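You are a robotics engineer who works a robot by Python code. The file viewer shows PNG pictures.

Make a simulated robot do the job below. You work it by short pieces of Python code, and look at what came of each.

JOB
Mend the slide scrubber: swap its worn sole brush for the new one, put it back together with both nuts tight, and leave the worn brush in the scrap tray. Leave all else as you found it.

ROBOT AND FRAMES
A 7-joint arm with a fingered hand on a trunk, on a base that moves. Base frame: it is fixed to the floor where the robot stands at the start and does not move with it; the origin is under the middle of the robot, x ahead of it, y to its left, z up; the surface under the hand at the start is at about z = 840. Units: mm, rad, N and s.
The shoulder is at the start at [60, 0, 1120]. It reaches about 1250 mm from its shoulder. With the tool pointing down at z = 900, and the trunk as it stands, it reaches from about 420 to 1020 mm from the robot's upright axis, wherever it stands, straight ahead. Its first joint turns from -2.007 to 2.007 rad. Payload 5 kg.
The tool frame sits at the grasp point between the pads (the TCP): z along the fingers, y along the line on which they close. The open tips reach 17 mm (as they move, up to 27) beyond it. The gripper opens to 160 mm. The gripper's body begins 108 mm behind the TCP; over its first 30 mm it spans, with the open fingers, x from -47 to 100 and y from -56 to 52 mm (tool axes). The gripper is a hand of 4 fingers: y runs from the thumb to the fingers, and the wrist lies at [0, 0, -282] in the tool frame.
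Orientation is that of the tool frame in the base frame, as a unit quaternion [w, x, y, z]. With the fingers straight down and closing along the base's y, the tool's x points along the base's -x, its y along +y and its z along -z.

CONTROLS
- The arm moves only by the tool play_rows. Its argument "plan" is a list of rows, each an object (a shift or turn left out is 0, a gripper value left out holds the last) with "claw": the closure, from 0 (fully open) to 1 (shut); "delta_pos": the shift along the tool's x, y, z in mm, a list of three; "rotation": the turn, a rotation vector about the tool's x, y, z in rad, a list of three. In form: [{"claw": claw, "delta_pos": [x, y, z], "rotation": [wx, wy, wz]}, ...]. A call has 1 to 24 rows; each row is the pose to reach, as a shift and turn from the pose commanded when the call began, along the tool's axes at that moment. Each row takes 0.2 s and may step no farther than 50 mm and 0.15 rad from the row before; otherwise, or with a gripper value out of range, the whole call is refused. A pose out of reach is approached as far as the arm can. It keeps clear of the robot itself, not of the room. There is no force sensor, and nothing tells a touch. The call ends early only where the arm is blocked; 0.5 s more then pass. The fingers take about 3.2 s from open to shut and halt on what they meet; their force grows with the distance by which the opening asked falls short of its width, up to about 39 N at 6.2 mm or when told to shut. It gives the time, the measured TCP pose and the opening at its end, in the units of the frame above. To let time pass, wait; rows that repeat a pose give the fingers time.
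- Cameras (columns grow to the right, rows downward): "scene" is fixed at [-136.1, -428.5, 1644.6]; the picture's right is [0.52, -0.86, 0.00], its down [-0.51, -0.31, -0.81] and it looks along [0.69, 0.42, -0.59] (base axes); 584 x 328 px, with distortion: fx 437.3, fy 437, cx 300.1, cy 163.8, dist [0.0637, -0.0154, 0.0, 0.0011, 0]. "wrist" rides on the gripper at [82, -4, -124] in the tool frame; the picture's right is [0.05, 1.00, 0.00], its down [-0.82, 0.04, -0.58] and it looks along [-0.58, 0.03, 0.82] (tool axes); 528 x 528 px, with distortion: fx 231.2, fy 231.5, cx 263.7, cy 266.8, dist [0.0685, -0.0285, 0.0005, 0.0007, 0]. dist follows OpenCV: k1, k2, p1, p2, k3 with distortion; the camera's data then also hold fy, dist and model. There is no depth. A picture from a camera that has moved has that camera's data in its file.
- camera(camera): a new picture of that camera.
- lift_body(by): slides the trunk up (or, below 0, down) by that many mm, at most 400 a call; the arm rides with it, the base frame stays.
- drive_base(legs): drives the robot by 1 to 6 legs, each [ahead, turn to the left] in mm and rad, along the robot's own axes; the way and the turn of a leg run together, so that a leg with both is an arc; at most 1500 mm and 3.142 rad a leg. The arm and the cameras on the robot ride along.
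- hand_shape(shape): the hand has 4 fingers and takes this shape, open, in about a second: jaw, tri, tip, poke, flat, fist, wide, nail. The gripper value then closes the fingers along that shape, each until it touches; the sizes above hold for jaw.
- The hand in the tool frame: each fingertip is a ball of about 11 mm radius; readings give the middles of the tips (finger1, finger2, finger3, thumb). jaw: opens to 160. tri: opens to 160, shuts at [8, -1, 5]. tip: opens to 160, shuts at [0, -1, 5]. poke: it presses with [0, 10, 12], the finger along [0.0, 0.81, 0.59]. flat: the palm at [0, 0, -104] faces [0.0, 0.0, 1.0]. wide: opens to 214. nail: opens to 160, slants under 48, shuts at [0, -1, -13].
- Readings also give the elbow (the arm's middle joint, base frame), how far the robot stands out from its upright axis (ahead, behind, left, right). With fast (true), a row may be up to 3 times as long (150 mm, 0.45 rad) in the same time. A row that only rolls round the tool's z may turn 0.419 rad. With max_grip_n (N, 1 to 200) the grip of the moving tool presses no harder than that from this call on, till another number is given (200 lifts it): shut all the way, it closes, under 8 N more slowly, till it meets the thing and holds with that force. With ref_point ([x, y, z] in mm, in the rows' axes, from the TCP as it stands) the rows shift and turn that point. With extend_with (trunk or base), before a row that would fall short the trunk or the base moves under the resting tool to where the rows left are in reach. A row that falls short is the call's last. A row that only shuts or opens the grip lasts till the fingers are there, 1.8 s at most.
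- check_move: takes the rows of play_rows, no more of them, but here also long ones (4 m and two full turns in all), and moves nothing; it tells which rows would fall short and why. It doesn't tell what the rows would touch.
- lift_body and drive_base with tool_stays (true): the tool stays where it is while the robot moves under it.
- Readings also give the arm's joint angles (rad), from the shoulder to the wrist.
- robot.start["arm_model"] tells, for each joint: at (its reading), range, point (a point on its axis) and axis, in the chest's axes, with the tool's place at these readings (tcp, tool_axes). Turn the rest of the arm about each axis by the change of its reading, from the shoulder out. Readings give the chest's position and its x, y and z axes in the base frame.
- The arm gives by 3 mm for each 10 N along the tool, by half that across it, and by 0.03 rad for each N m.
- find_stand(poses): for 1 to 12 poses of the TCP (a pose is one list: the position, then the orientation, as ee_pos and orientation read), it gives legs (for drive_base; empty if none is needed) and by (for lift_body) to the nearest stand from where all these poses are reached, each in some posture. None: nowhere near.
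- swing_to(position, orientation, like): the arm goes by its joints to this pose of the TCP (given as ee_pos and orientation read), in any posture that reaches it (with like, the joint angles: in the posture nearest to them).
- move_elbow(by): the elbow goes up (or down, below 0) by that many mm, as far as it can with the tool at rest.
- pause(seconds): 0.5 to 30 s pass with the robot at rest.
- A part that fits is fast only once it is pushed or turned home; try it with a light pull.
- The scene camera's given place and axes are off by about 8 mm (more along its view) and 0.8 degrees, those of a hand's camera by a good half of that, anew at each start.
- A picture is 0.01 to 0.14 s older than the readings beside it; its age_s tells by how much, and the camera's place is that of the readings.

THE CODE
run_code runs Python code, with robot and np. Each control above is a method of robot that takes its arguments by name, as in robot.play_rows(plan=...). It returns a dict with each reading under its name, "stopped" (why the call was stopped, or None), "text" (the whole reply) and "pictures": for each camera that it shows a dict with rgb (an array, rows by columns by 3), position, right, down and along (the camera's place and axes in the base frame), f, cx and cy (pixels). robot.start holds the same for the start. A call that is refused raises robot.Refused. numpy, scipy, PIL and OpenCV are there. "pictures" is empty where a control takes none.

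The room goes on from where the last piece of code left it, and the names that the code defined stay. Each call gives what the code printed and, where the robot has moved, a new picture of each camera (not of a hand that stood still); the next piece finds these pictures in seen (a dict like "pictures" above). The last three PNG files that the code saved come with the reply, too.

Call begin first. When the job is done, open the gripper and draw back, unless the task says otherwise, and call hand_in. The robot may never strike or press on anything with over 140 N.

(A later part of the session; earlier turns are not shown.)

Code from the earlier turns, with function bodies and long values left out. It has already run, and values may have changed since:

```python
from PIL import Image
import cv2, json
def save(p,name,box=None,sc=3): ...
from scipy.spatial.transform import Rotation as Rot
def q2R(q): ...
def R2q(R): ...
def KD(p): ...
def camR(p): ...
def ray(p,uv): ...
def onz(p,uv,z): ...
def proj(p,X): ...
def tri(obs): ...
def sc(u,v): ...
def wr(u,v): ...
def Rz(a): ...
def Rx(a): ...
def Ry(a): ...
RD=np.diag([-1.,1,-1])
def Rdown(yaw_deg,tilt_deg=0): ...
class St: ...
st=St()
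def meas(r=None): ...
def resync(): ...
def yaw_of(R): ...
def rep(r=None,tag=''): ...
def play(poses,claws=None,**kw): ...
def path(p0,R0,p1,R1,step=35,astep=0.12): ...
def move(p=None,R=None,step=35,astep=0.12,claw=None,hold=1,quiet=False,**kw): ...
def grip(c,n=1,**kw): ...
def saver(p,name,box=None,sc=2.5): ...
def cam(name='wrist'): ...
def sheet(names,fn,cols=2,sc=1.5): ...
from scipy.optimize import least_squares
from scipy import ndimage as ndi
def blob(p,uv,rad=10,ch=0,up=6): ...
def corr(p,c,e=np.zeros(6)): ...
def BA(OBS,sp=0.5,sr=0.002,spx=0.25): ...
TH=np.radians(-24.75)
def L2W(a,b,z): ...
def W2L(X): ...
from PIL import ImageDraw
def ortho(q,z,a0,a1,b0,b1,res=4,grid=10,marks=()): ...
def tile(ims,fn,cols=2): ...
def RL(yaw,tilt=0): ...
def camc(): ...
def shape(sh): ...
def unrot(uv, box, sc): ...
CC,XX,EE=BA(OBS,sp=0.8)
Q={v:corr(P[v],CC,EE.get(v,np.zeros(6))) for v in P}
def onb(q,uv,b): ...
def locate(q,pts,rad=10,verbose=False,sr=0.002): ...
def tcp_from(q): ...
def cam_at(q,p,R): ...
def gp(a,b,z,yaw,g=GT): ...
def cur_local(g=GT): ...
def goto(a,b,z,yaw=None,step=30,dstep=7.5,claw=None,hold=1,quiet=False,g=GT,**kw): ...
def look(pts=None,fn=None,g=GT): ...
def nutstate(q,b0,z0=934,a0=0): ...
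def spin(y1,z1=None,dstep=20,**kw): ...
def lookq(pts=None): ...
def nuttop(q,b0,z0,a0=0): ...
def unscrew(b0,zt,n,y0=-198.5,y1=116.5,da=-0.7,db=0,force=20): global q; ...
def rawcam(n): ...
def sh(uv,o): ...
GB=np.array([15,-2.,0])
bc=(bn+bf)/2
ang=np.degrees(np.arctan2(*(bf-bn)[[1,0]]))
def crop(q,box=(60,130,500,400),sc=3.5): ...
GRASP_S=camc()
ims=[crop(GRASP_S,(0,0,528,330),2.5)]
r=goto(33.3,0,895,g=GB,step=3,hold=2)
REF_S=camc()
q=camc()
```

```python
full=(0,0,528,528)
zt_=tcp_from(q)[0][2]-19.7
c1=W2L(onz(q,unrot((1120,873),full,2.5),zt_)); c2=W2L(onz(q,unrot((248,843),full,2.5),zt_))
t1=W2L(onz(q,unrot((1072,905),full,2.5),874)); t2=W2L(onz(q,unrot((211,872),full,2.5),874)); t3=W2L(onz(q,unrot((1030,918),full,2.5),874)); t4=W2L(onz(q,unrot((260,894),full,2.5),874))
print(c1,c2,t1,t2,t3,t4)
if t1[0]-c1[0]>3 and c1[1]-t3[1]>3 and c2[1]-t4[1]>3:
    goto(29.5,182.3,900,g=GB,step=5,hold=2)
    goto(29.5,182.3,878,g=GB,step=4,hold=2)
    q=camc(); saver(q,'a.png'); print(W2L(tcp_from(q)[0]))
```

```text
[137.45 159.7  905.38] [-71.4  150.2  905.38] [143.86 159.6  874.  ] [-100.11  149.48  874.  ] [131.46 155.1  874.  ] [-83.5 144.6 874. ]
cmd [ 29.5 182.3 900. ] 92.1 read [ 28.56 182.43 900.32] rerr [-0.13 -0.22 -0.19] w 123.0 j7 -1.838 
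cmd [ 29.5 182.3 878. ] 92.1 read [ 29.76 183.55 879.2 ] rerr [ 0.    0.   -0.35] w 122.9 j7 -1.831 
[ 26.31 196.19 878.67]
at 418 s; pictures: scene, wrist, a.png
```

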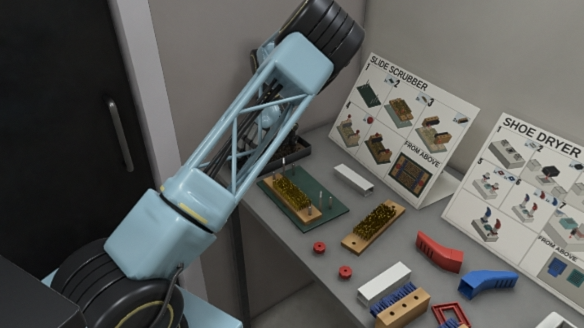

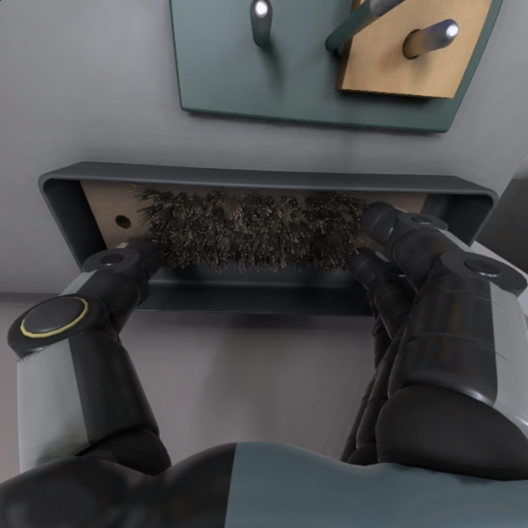

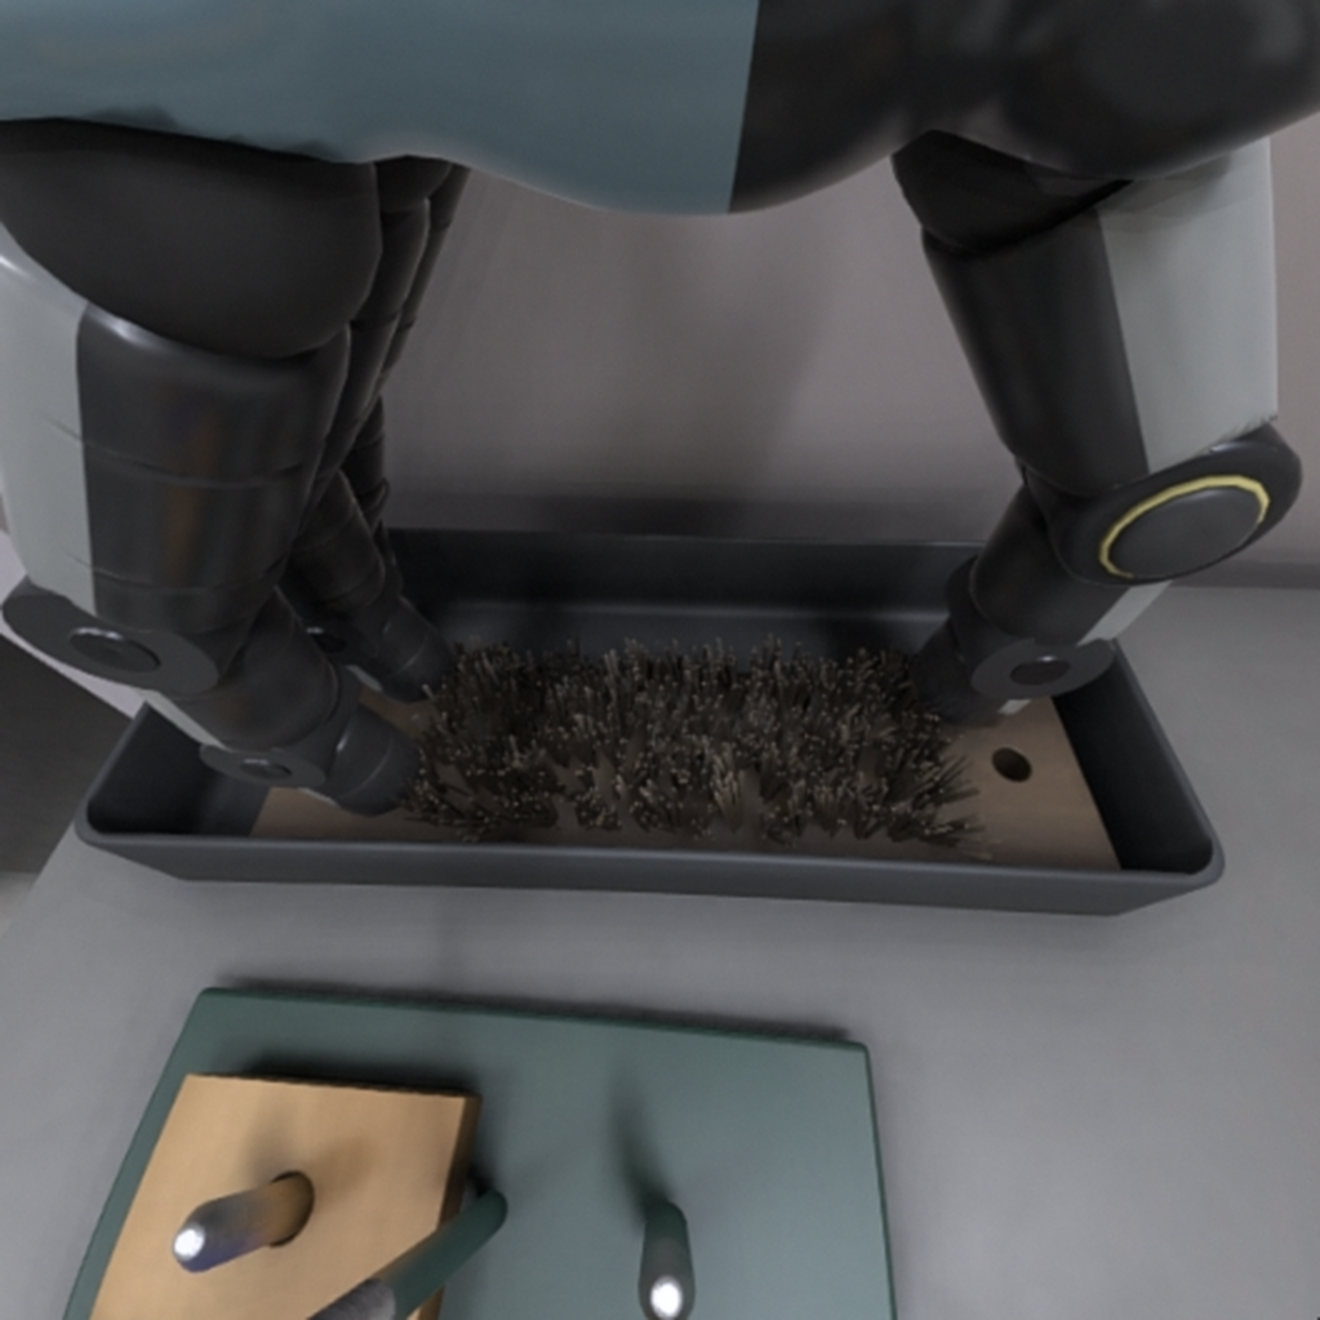

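```python
grip(0.13,n=2)
goto(29.5,182.3,920,g=GB,step=6,quiet=True)
goto(29.5,150,1000,g=GB,quiet=True)
q=camc(); saver(q,'a.png')
goto(bc[0],bc[1],1000,ang+90,g=GB,claw=0.06)
goto(bc[0],bc[1],915,g=GB,hold=2)
q=camc()
def holes_at(q,preds,z,rad=10):
    out=[]
    for X in preds:
        u=proj(q,X)[0]
        g=ndi.gaussian_filter(q['rgb'][:,:,0].astype(float),2); x,y=int(round(u[0])),int(round(u[1]))
        sub=g[y-6:y+7,x-6:x+7]; j,i=np.unravel_index(sub.argmin(),sub.shape)
        b=blob(q,(x-6+i,y-6+j),rad=rad)
        out.append(None if b is None else onz(q,b[0],z))
    return out
h=holes_at(q,[XX['BN'],XX['BF']],855.2,12); print([W2L(x) for x in h],np.linalg.norm(h[0]-h[1]))
p,R=tcp_from(q); print([R.T@(x-p) for x in h])
saver(q,'b.png')
```

```text
grip t 419.1 pos [761.5 226.3 878.9] yaw 67.2 err [0.95 1.1  0.9 ] rerr [-0.1  -0.06 -0.19] w 138.9 j7 -1.827  
cmd [  87.55 -202.61 1000.  ] 103.33082688043626 read [  84.36 -205.44 1002.12] rerr [-0.1  -0.23  0.06] w 147.4 j7 -2.531 
cmd [  87.55 -202.61  915.  ] 103.33082688043626 read [  87.74 -203.99  916.1 ] rerr [-0.02 -0.16 -0.03] w 147.4 j7 -2.447 
[array([   2.47, -221.48,  855.2 ]), array([ 173.36, -179.32,  855.2 ])] 176.01024056016382
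[array([11.64, 84.99, 60.08]), array([  9.87, -91.02,  60.4 ])]
at 426 s; pictures: scene, wrist, a.png, b.png
```

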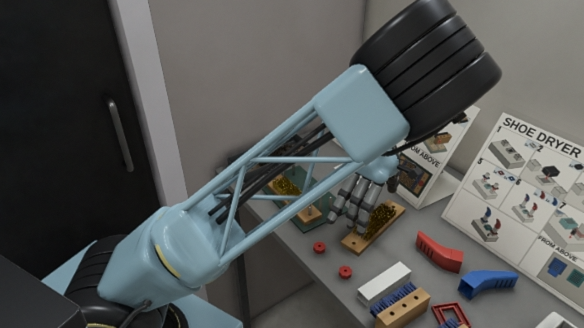

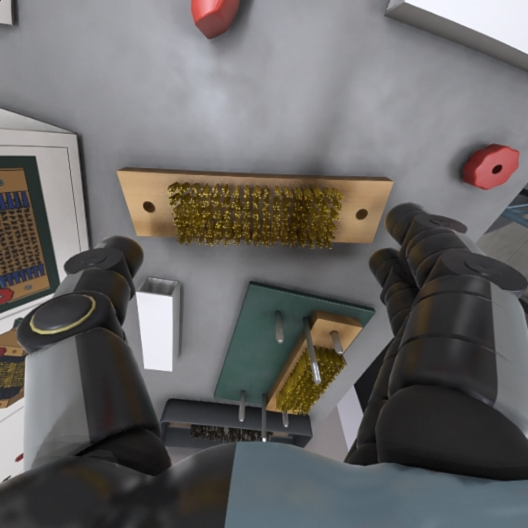

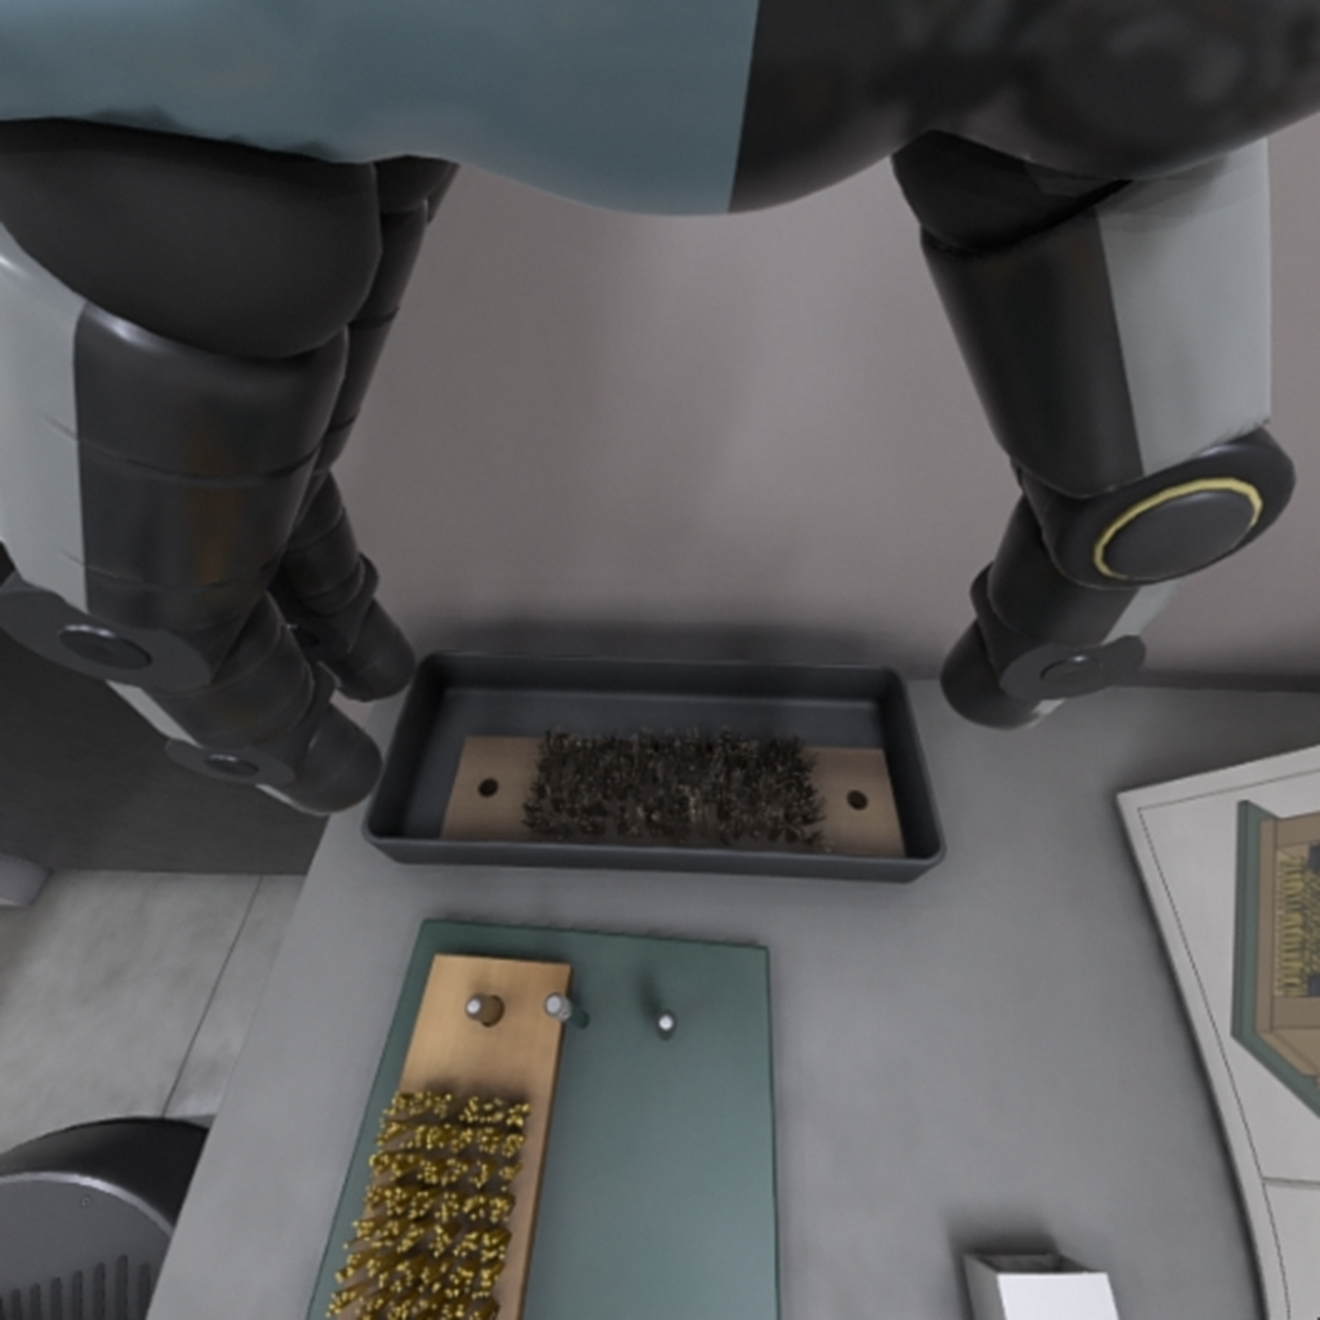

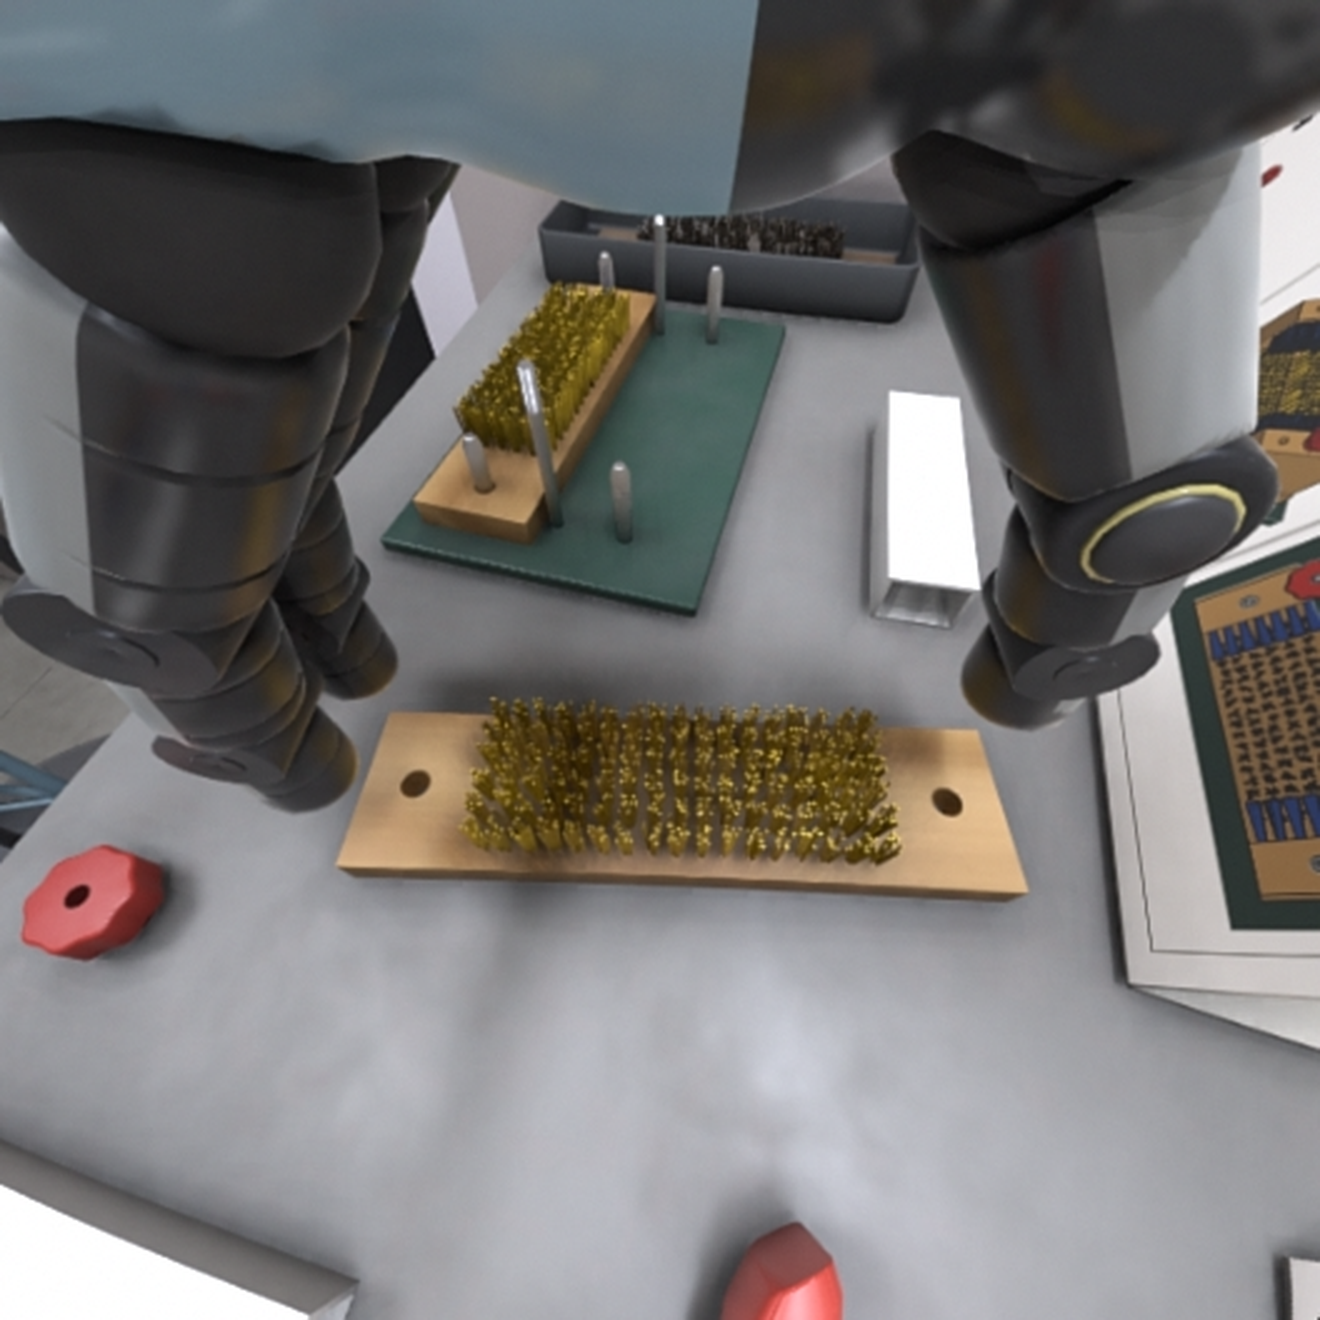

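```python
def servo_pair(hs,q,g,want,z=None):
    """hs: two world holes (order: +y end, -y end); moves hand so their middle is at tool 'want' (x,y)"""
    p,R=tcp_from(q); t=[R.T@(x-p) for x in hs]; m=(t[0]+t[1])/2; d=t[0]-t[1]
    dyaw=np.degrees(np.arctan2(d[0],d[1]))
    print('in tool',m,'dyaw',dyaw,'len',np.linalg.norm(d))
    dl=Rz(-TH)@st.R@np.array([m[0]-want[0],m[1]-want[1],0]); c=cur_local(g)
    return c+dl,st.yaw+dyaw
c,y=servo_pair(h,q,GB,(15.3,-2.3)); print(c,y)
goto(c[0],c[1],900,y,g=GB,hold=2,step=8)
q=camc(); h=holes_at(q,h,855.2,13); c,y=servo_pair(h,q,GB,(15.3,-2.3)); print(c,y)
goto(c[0],c[1],874.5,y,g=GB,hold=2,step=5)
r=grip(1.0,n=2,max_grip_n=22); print(r['fingertips'])
goto(c[0],c[1],900,g=GB,step=5,hold=3)
q=camc(); HN=q
tile([crop(q,(40,130,480,330),3.5),crop(Q['v'],(40,130,480,330),3.5)],'a.png',1)
```

```text
in tool [10.75 -3.01 60.24] dyaw 0.576301006598571 len 176.01024056016382
[  87.2  -198.02  915.  ] 103.90712788703483
cmd [  87.2  -198.02  900.  ] 103.90712788703483 read [  87.14 -199.53  901.76] rerr [-0.25 -0.06 -0.12] w 147.4 j7 -2.435 
in tool [15.88 -1.59 45.79] dyaw 0.00011059987723167199 len 175.32157046827174
[  86.65 -198.76  900.  ] 103.90723848691206
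cmd [  86.65 -198.76  874.5 ] 103.90723848691206 read [  88.1  -198.98  875.72] rerr [-0.09 -0.07 -0.12] w 147.4 j7 -2.41 
grip t 430.7 pos [ 651.4 -145.1  875.8] yaw 79.0 err [ 1.56 -0.81  1.3 ] rerr [-0.25 -0.06 -0.12] w 120.5 j7 -2.409  
[[30.0, 68.8, 6.2], [0.4, 68.8, 5.9], [-29.7, 117.1, -8.6], [0.5, -75.4, 4.4]]
cmd [  86.65 -198.76  900.  ] 103.90723848691206 read [  86.69 -198.31  899.92] rerr [-0.09 -0.07 -0.12] w 123.0 j7 -2.436
at 433 s; pictures: scene, wrist, a.png
```

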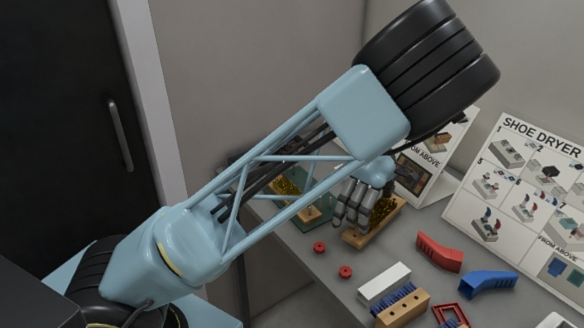

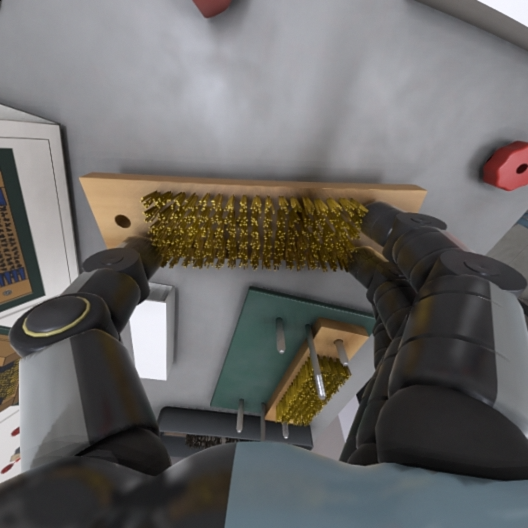

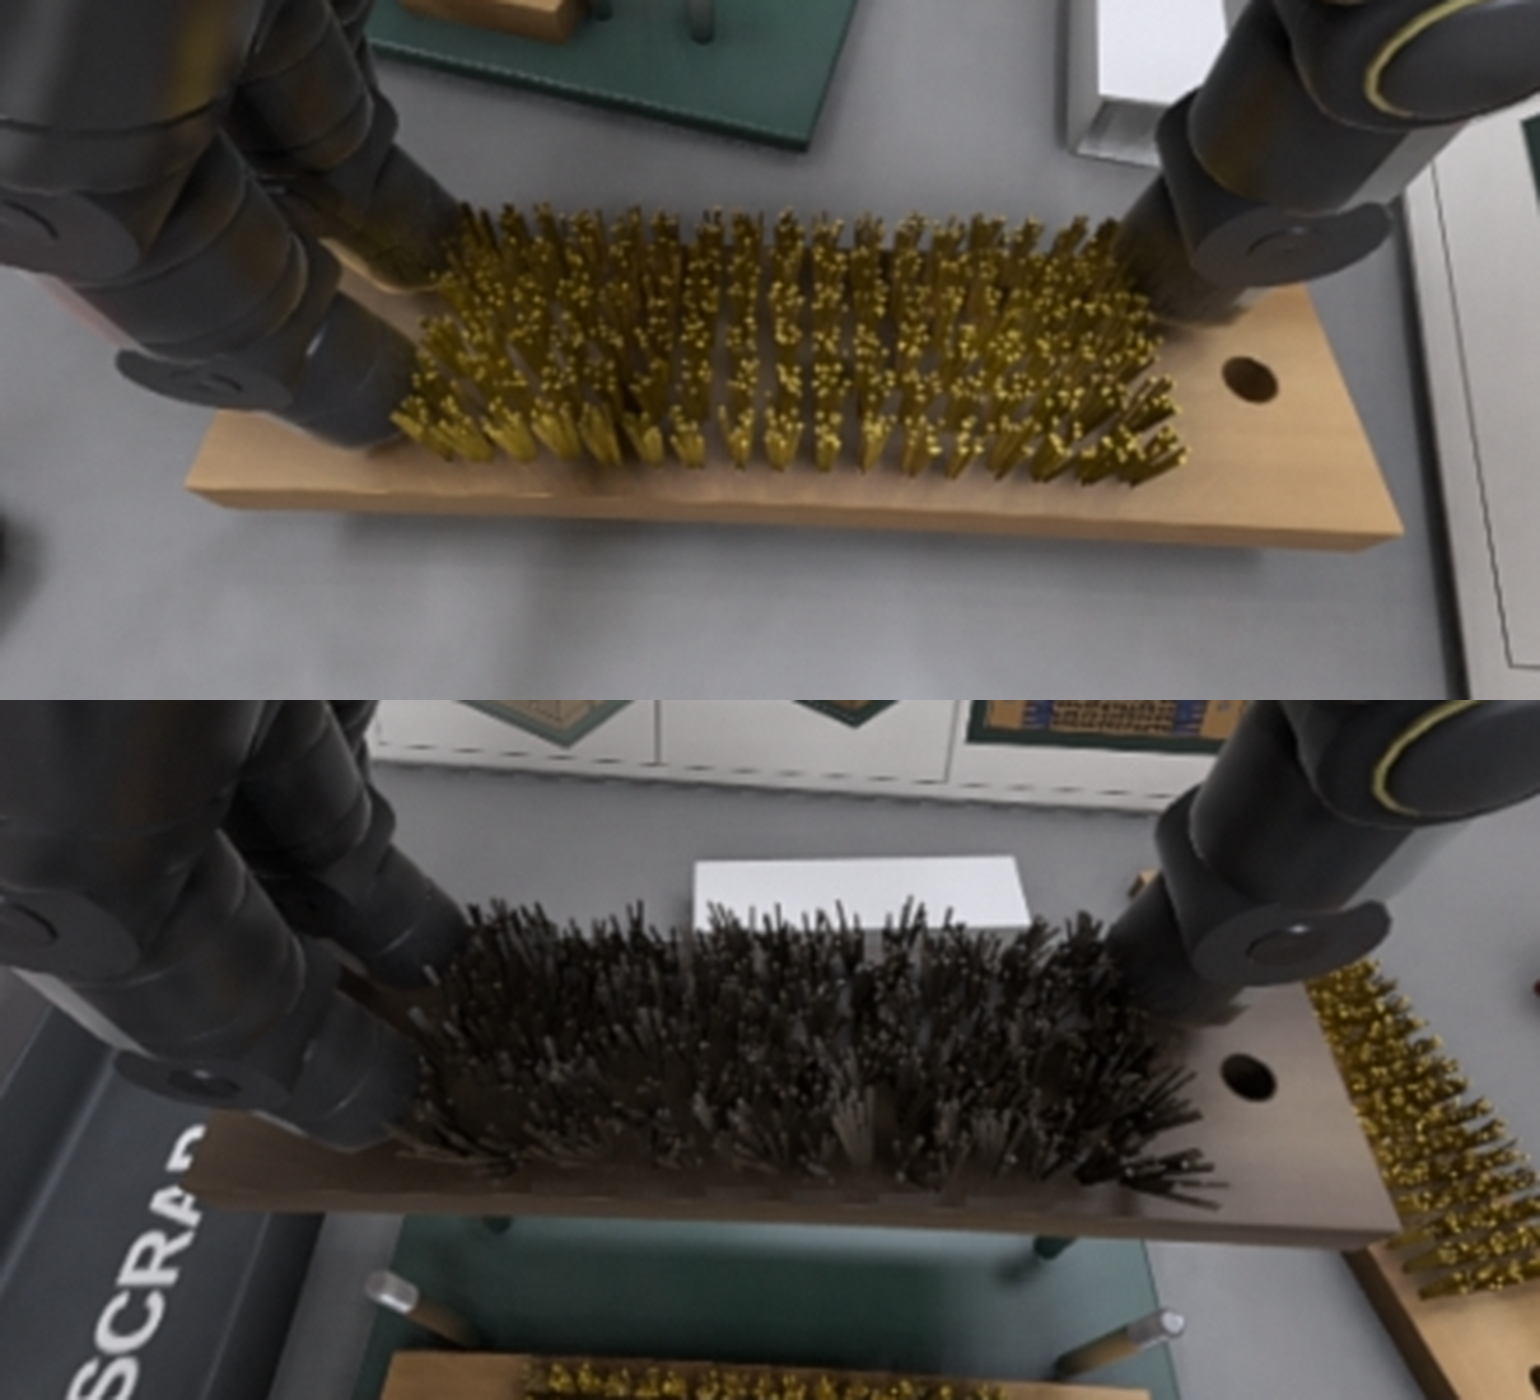

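```python
goto(c[0],c[1],1000,g=GB,step=20,quiet=True)
goto(33.3,0,1000,0,g=GB,quiet=True)
goto(33.3,0,930,g=GB,step=12,hold=2)
q=camc()
def samp(img,uv):
    return cv2.remap(img,uv[...,0].astype(np.float32),uv[...,1].astype(np.float32),cv2.INTER_CUBIC,borderMode=cv2.BORDER_REPLICATE)
def edgefit(q,segs,T0,prior,rng=(5,2.5,2.0),show=None,n_per=3.0):
    """segs: list of (p0,p1) in object frame; T0=(pos,R) world pose; prior: 6 sigmas (mm, rad); returns pos,R"""
    img=cv2.GaussianBlur(q['rgb'].astype(np.float32),(0,0),0.6)
    pts=[];dirs=[]
    for a,b in segs:
        a=np.array(a,float);b=np.array(b,float);L=np.linalg.norm(b-a);n=max(3,int(L/n_per))
        for t in np.linspace(0,1,n): pts.append(a+(b-a)*t);dirs.append((b-a)/L)
    pts=np.array(pts);dirs=np.array(dirs);x=np.zeros(6);prior=np.array(prior,float)
    def W(x,pp): return T0[0]+x[:3]+pp@(T0[1]@Rot.from_rotvec(x[3:]).as_matrix()).T
    for R_ in rng:
        u=proj(q,W(x,pts));t=proj(q,W(x,pts+dirs))-u;t/=np.linalg.norm(t,axis=1)[:,None];nn=np.c_[-t[:,1],t[:,0]]
        s_=np.arange(-R_-1,R_+1.01,0.25)
        prof=sum(samp(img,u[:,None]+nn[:,None]*s_[None,:,None]+t[:,None]*k) for k in(-1,0,1))/3
        gmag=np.linalg.norm(prof[:,4:]-prof[:,:-4],axis=2);ss=s_[2:-2]
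        i=gmag.argmax(1);ok=(i>0)&(i<len(ss)-1)&(gmag.max(1)>4)&(u>4).all(1)&(u<523).all(1)
        ii=np.clip(i,1,len(ss)-2);ar=np.arange(len(i));a,b,c_=gmag[ar,ii-1],gmag[ar,ii],gmag[ar,ii+1]
        off=ss[ii]+0.25*0.5*(a-c_)/(a-2*b+c_-1e-9);tg=u+nn*off[:,None]
        f=lambda x:np.r_[(((proj(q,W(x,pts))-tg)*nn).sum(1)/0.4)[ok],x/prior]
        o=least_squares(f,x,loss='cauchy',x_scale=[1,1,1,.01,.01,.01]);x=o.x
    res=o.fun[:-6]*.4
    if show is not None: show.append((proj(q,W(x,pts)),tg[ok]))
    return T0[0]+x[:3],T0[1]@Rot.from_rotvec(x[3:]).as_matrix(),np.median(np.abs(res)),ok.mean()
RS=Rz(TH)
good=[((26.8,-72,0),(26.8,-103,0)),((26.8,72,0),(26.8,103,0)),((-26.8,-103,0),(-26.8,-75,0)),((-26.8,103,0),(-26.8,75,0)),((-25,105,0),(-9,105,0)),((25,105,0),(9,105,0)),((-25,-105,0),(-9,-105,0)),((25,-105,0),(9,-105,0)),((26.8,-60,0),(26.8,60,0))]
held=[((-26.8,-103,0),(-26.8,103,0)),((-25,-105,0),(20,-105,0)),((-25,105,0),(-12,105,0))]+[((4.75*np.cos(t),-88+4.75*np.sin(t),0),(4.75*np.cos(t+.3),-88+4.75*np.sin(t+.3),0)) for t in np.arange(0,6.2,.785)]
def drawfit(q,show,fn,box=(0,0,528,330),sc=3):
    im=Image.fromarray(q['rgb']).crop(box).resize(((box[2]-box[0])*sc,(box[3]-box[1])*sc),Image.LANCZOS);d=ImageDraw.Draw(im)
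    for u,tg in show:
        for p in u: x,y=(p-box[:2]+.5)*sc;d.ellipse([x-1,y-1,x+1,y+1],fill=(0,255,0))
    im.rotate(180).save(fn)
def solefit(q,show=None):
    pg,Rg,e1,k1=edgefit(q,good,(L2W(-33,0,865),RS),[2,2,2,.003,.003,.005],show=show)
    p,R=tcp_from(q)
    ph,Rh,e2,k2=edgefit(q,held,(p+R@np.array([15.7,-2.5,19.7]),R@RD.T),[2,2,1,.02,.01,.02],show=show)
    f=lambda X:Rg.T@(X-pg)+np.array([-33,0,865])
    print('good',W2L(pg),'held centre',f(ph),'holes',f(ph+Rh@[0,88,-14]),f(ph+Rh@[0,-88,-14]),'rot',Rot.from_matrix(Rg.T@Rh).as_rotvec(degrees=True),'tool',R.T@(ph-p),'res %.2f %.2f'%(e1,e2))
    return f(ph),Rot.from_matrix(Rg.T@Rh).as_rotvec(degrees=True)
solefit(GRASP_S); solefit(REF_S); sh_=[]; solefit(q,sh_); drawfit(q,sh_,'a.png')
```

```text
cmd [ 33.3   0.  930. ] 0 read [ 34.96   0.64 930.37] rerr [-0.02 -0.11  0.15] w 123.0 j7 -0.639 
good [-32.91  -1.09 865.22] held centre [ 31.5    3.53 865.1 ] holes [ 30.31  90.29 844.86] [ 28.75 -85.23 857.7 ] rot [-4.14  8.06 -0.8 ] tool [17.62  1.5  19.49] res 0.17 0.18
good [-31.6    0.32 864.96] held centre [ 32.76  -0.08 907.14] holes [ 32.07  87.9  893.01] [ 33.79 -88.1  893.28] rot [-0.08 -0.69  0.56] tool [15.74 -2.49 19.43] res 0.18 0.13
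good [-32.12   0.76 864.63] held centre [ 34.11  -0.22 909.16] holes [ 33.19  87.78 895.19] [ 35.49 -88.2  895.12] rot [ 0.03 -0.96  0.75] tool [15.76 -2.95 20.01] res 0.18 0.23
at 440 s; pictures: scene, wrist, a.png
```

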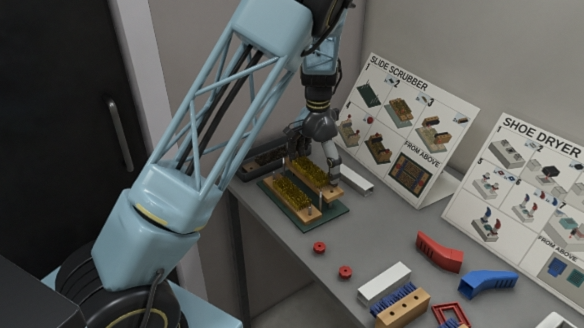

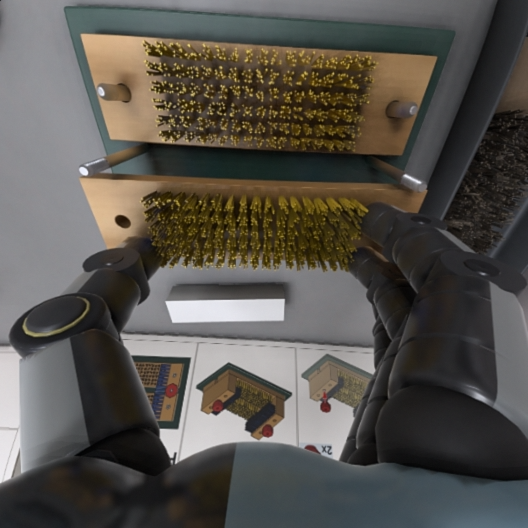

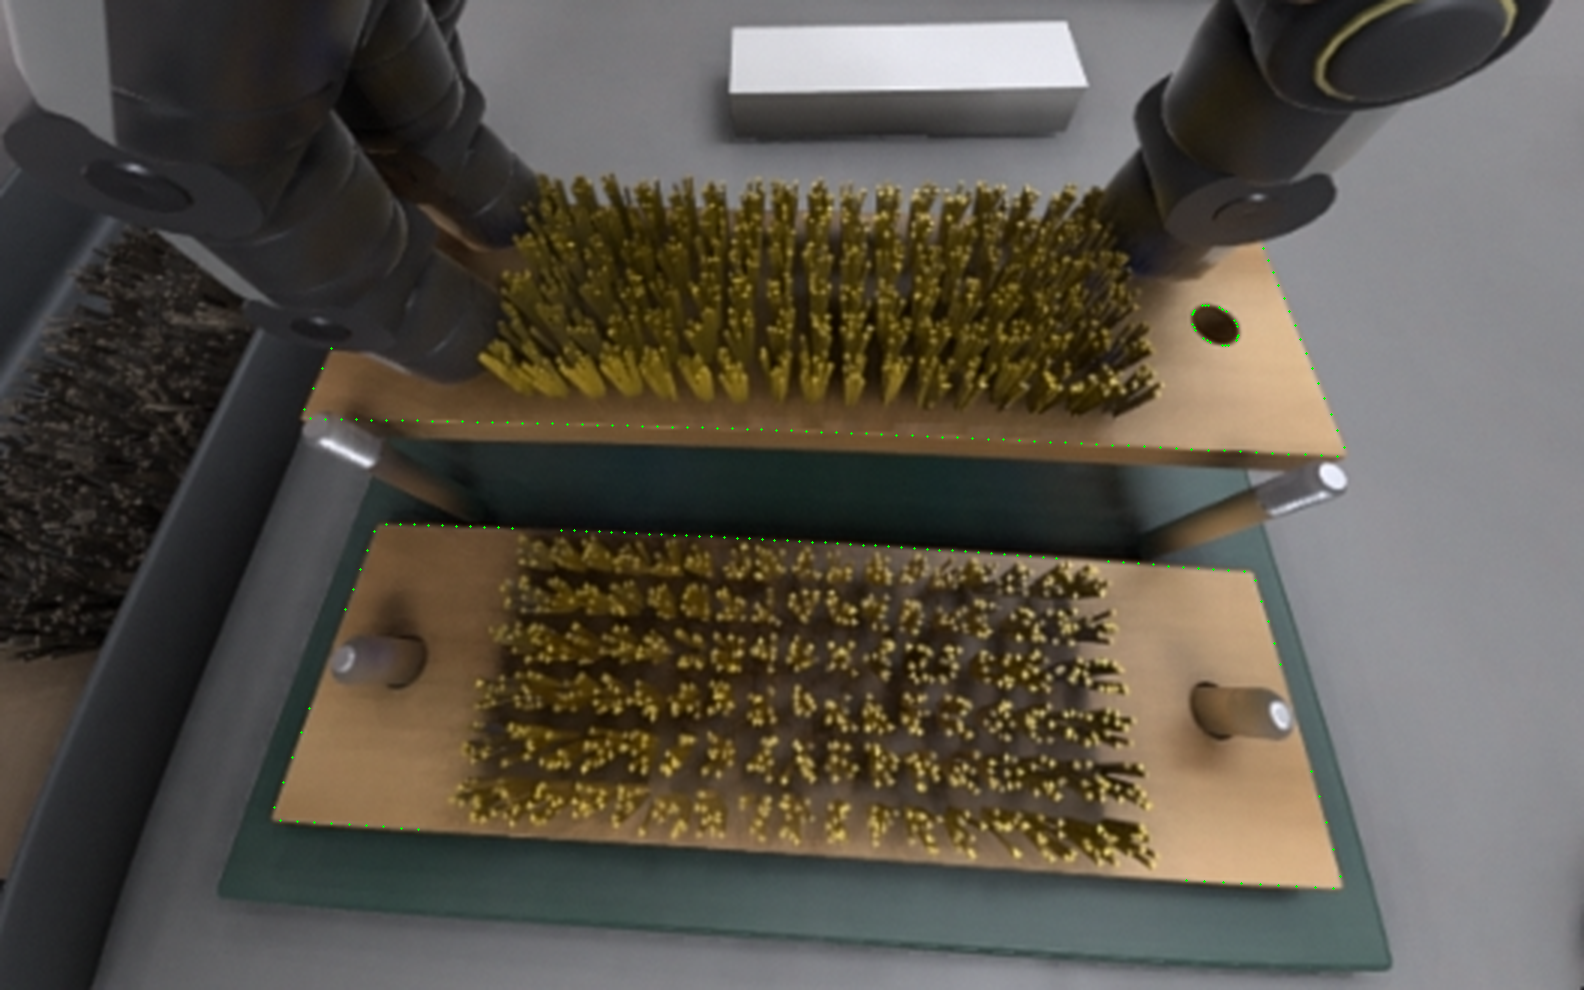

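```python
goto(32.1,0.2,927,-0.6,g=GB,hold=2)
q=camc(); cc_,rr_=solefit(q)
l=cur_local(GB); a_,b_=l[0]+np.clip(32.9-cc_[0],-1.5,1.5),l[1]+np.clip(0-cc_[1],-1.5,1.5)
ims=[]
for z in [921,915,908]:
    goto(a_,b_,z,g=GB,step=2,hold=2)
    q=camc(); cc_,rr_=solefit(q); ims.append(crop(q,(40,100,480,300),3))
    if abs(rr_[0])>1 or abs(rr_[1])>3 or cc_[2]-(z-20)>2.5: print('check'); break
tile(ims,'a.png',1)
```

```text
cmd [ 32.1   0.2 927. ] -0.6 read [ 31.96   1.35 926.24] rerr [-0.05 -0.22 -0.06] w 123.0 j7 -0.623 
good [-33.3   -0.01 865.11] held centre [ 31.64   1.03 907.12] holes [ 31.78  88.99 892.9 ] [ 31.94 -87.01 893.34] rot [-0.14 -0.89  0.05] tool [15.95 -2.94 19.98] res 0.19 0.21
cmd [ 33.36  -0.83 921.  ] -0.6 read [ 34.22   0.74 921.27] rerr [-0.03 -0.11 -0.06] w 123.0 j7 -0.623 
good [-32.17  -0.61 865.86] held centre [ 33.32  -1.12 901.92] holes [ 33.37  86.89 888.  ] [ 33.73 -89.11 887.83] rot [ 0.05 -0.96  0.12] tool [15.99 -2.97 20.02] res 0.17 0.19
cmd [ 33.36  -0.83 915.  ] -0.6 read [ 33.06   1.1  916.28] rerr [ 0.2  -0.16 -0.08] w 123.1 j7 -0.62 
good [-32.9    0.79 863.26] held centre [ 32.84  -0.8  894.94] holes [ 33.01  87.24 881.18] [ 33.2  -88.76 880.7 ] rot [ 0.16 -1.08  0.06] tool [15.94 -2.66 20.07] res 0.17 0.19
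cmd [ 33.36  -0.83 908.  ] -0.6 read [ 33.94   0.62 908.57] rerr [ 0.09 -0.14 -0.08] w 123.1 j7 -0.614 
good [-33.19   0.7  865.05] held centre [ 33.26  -0.71 888.77] holes [ 33.14  87.3  874.83] [ 33.71 -88.7  874.71] rot [ 0.04 -0.69  0.18] tool [16.07 -2.73 19.92] res 0.18 0.12
at 444 s; pictures: scene, wrist, a.png
```

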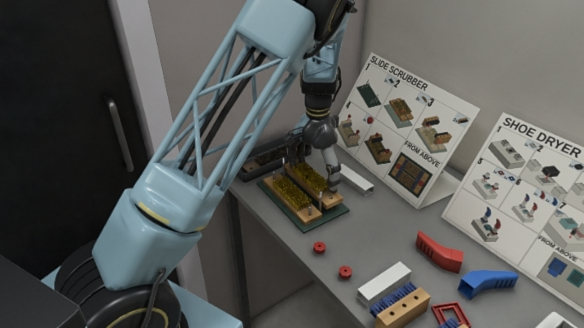

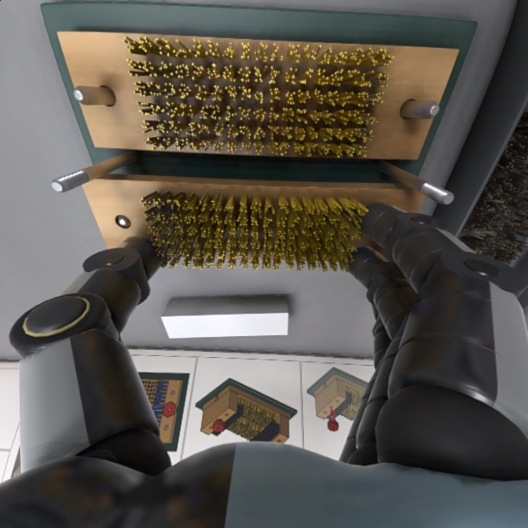

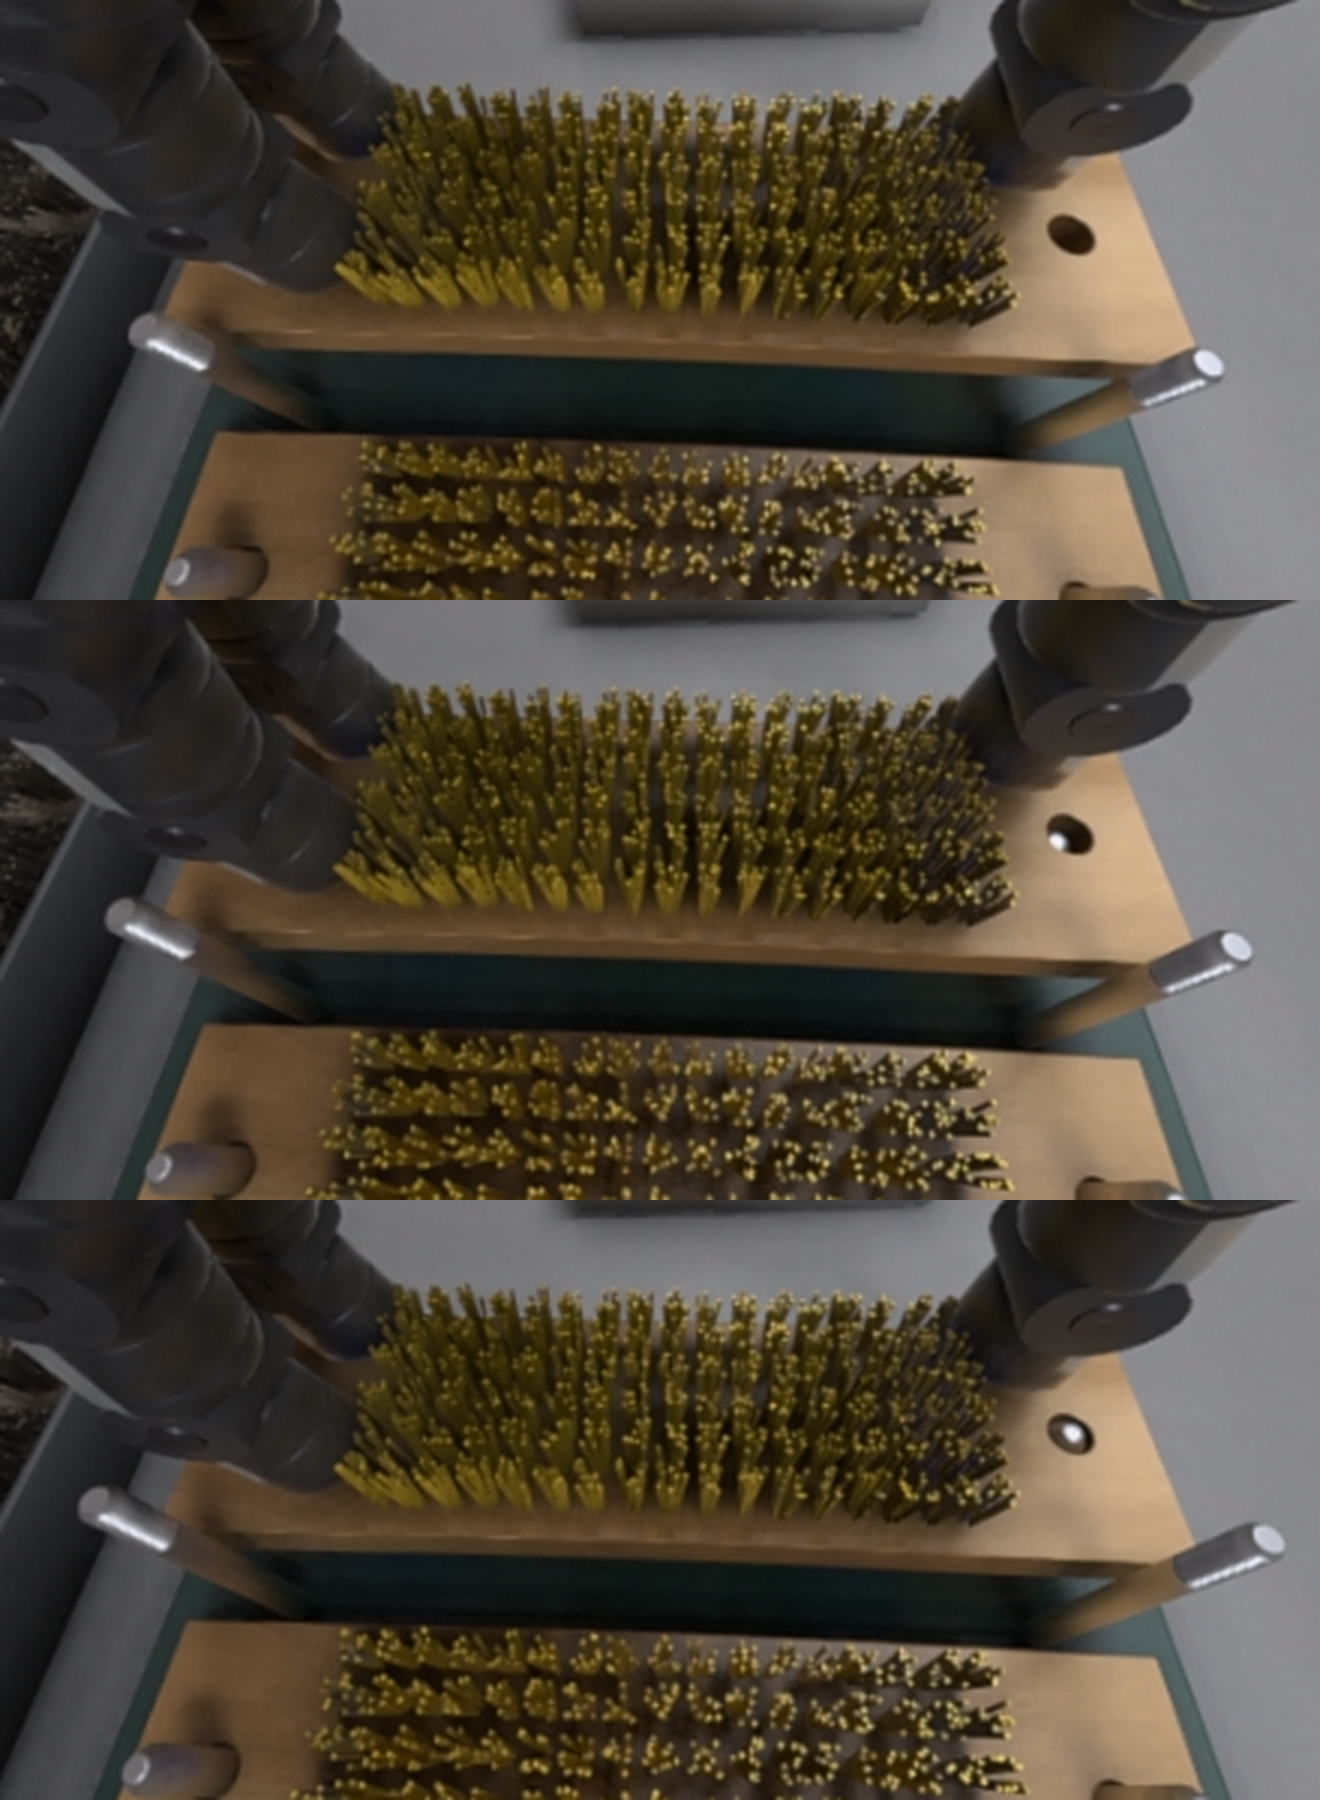

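```python
goto(33.2,-0.2,890,g=GB,step=3,hold=1)
goto(33.2,-0.2,882.5,g=GB,step=2,hold=3)
q=camc(); print(W2L(tcp_from(q)[0]))
goto(33.2,-0.2,884.5,g=GB,hold=1,quiet=True)
grip(0.16,n=2)
goto(33.2,-0.2,950,g=GB,step=6,hold=2)
q=camc(); sh_=[]
pg,Rg,e1,_=edgefit(q,good,(L2W(-33,0,865),RS),[2,2,2,.003,.003,.005],show=sh_)
newb=[((-26.8,-72,0),(-26.8,-90,0)),((-26.8,60,0),(-26.8,-60,0)),((26.8,72,0),(26.8,100,0)),((26.8,-72,0),(26.8,-103,0)),((-15,105,0),(-3,105,0)),((-15,-105,0),(-3,-105,0)),((15,-105,0),(25,-105,0)),((15,105,0),(25,105,0))]
pn,Rn,e2,_=edgefit(q,newb,(L2W(33,0,865),RS),[2,2,2,.02,.003,.01],show=sh_)
print(W2L(pg),W2L(pn),Rot.from_matrix(Rg.T@Rn).as_rotvec(degrees=True),e1,e2); drawfit(q,sh_,'a.png')
```

```text
cmd [ 33.2  -0.2 890. ] -0.6 read [ 33.66   0.05 890.77] rerr [-0.03 -0.11 -0.08] w 123.1 j7 -0.599 
cmd [ 33.2  -0.2 882.5] -0.6 read [ 33.45  -0.42 884.9 ] rerr [ 0.   0.  -0.3] w 123.0 j7 -0.593 
[ 48.15   1.64 883.94]
grip t 449.6 pos [698.1  39.2 884.5] yaw -25.4 err [0.11 0.51 0.  ] rerr [-0.16 -0.2  -0.08] w 135.2 j7 -0.595  
cmd [ 33.2  -0.2 950. ] -0.6 read [ 33.83  -0.31 949.94] rerr [-0.16 -0.2  -0.08] w 134.6 j7 -0.644 
[-32.77   0.37 864.85] [ 33.08  -0.11 864.92] [-0.25 -0.14  0.24] 0.19977821078549346 0.08986279407179477
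at 452 s; pictures: scene, wrist, a.png
```

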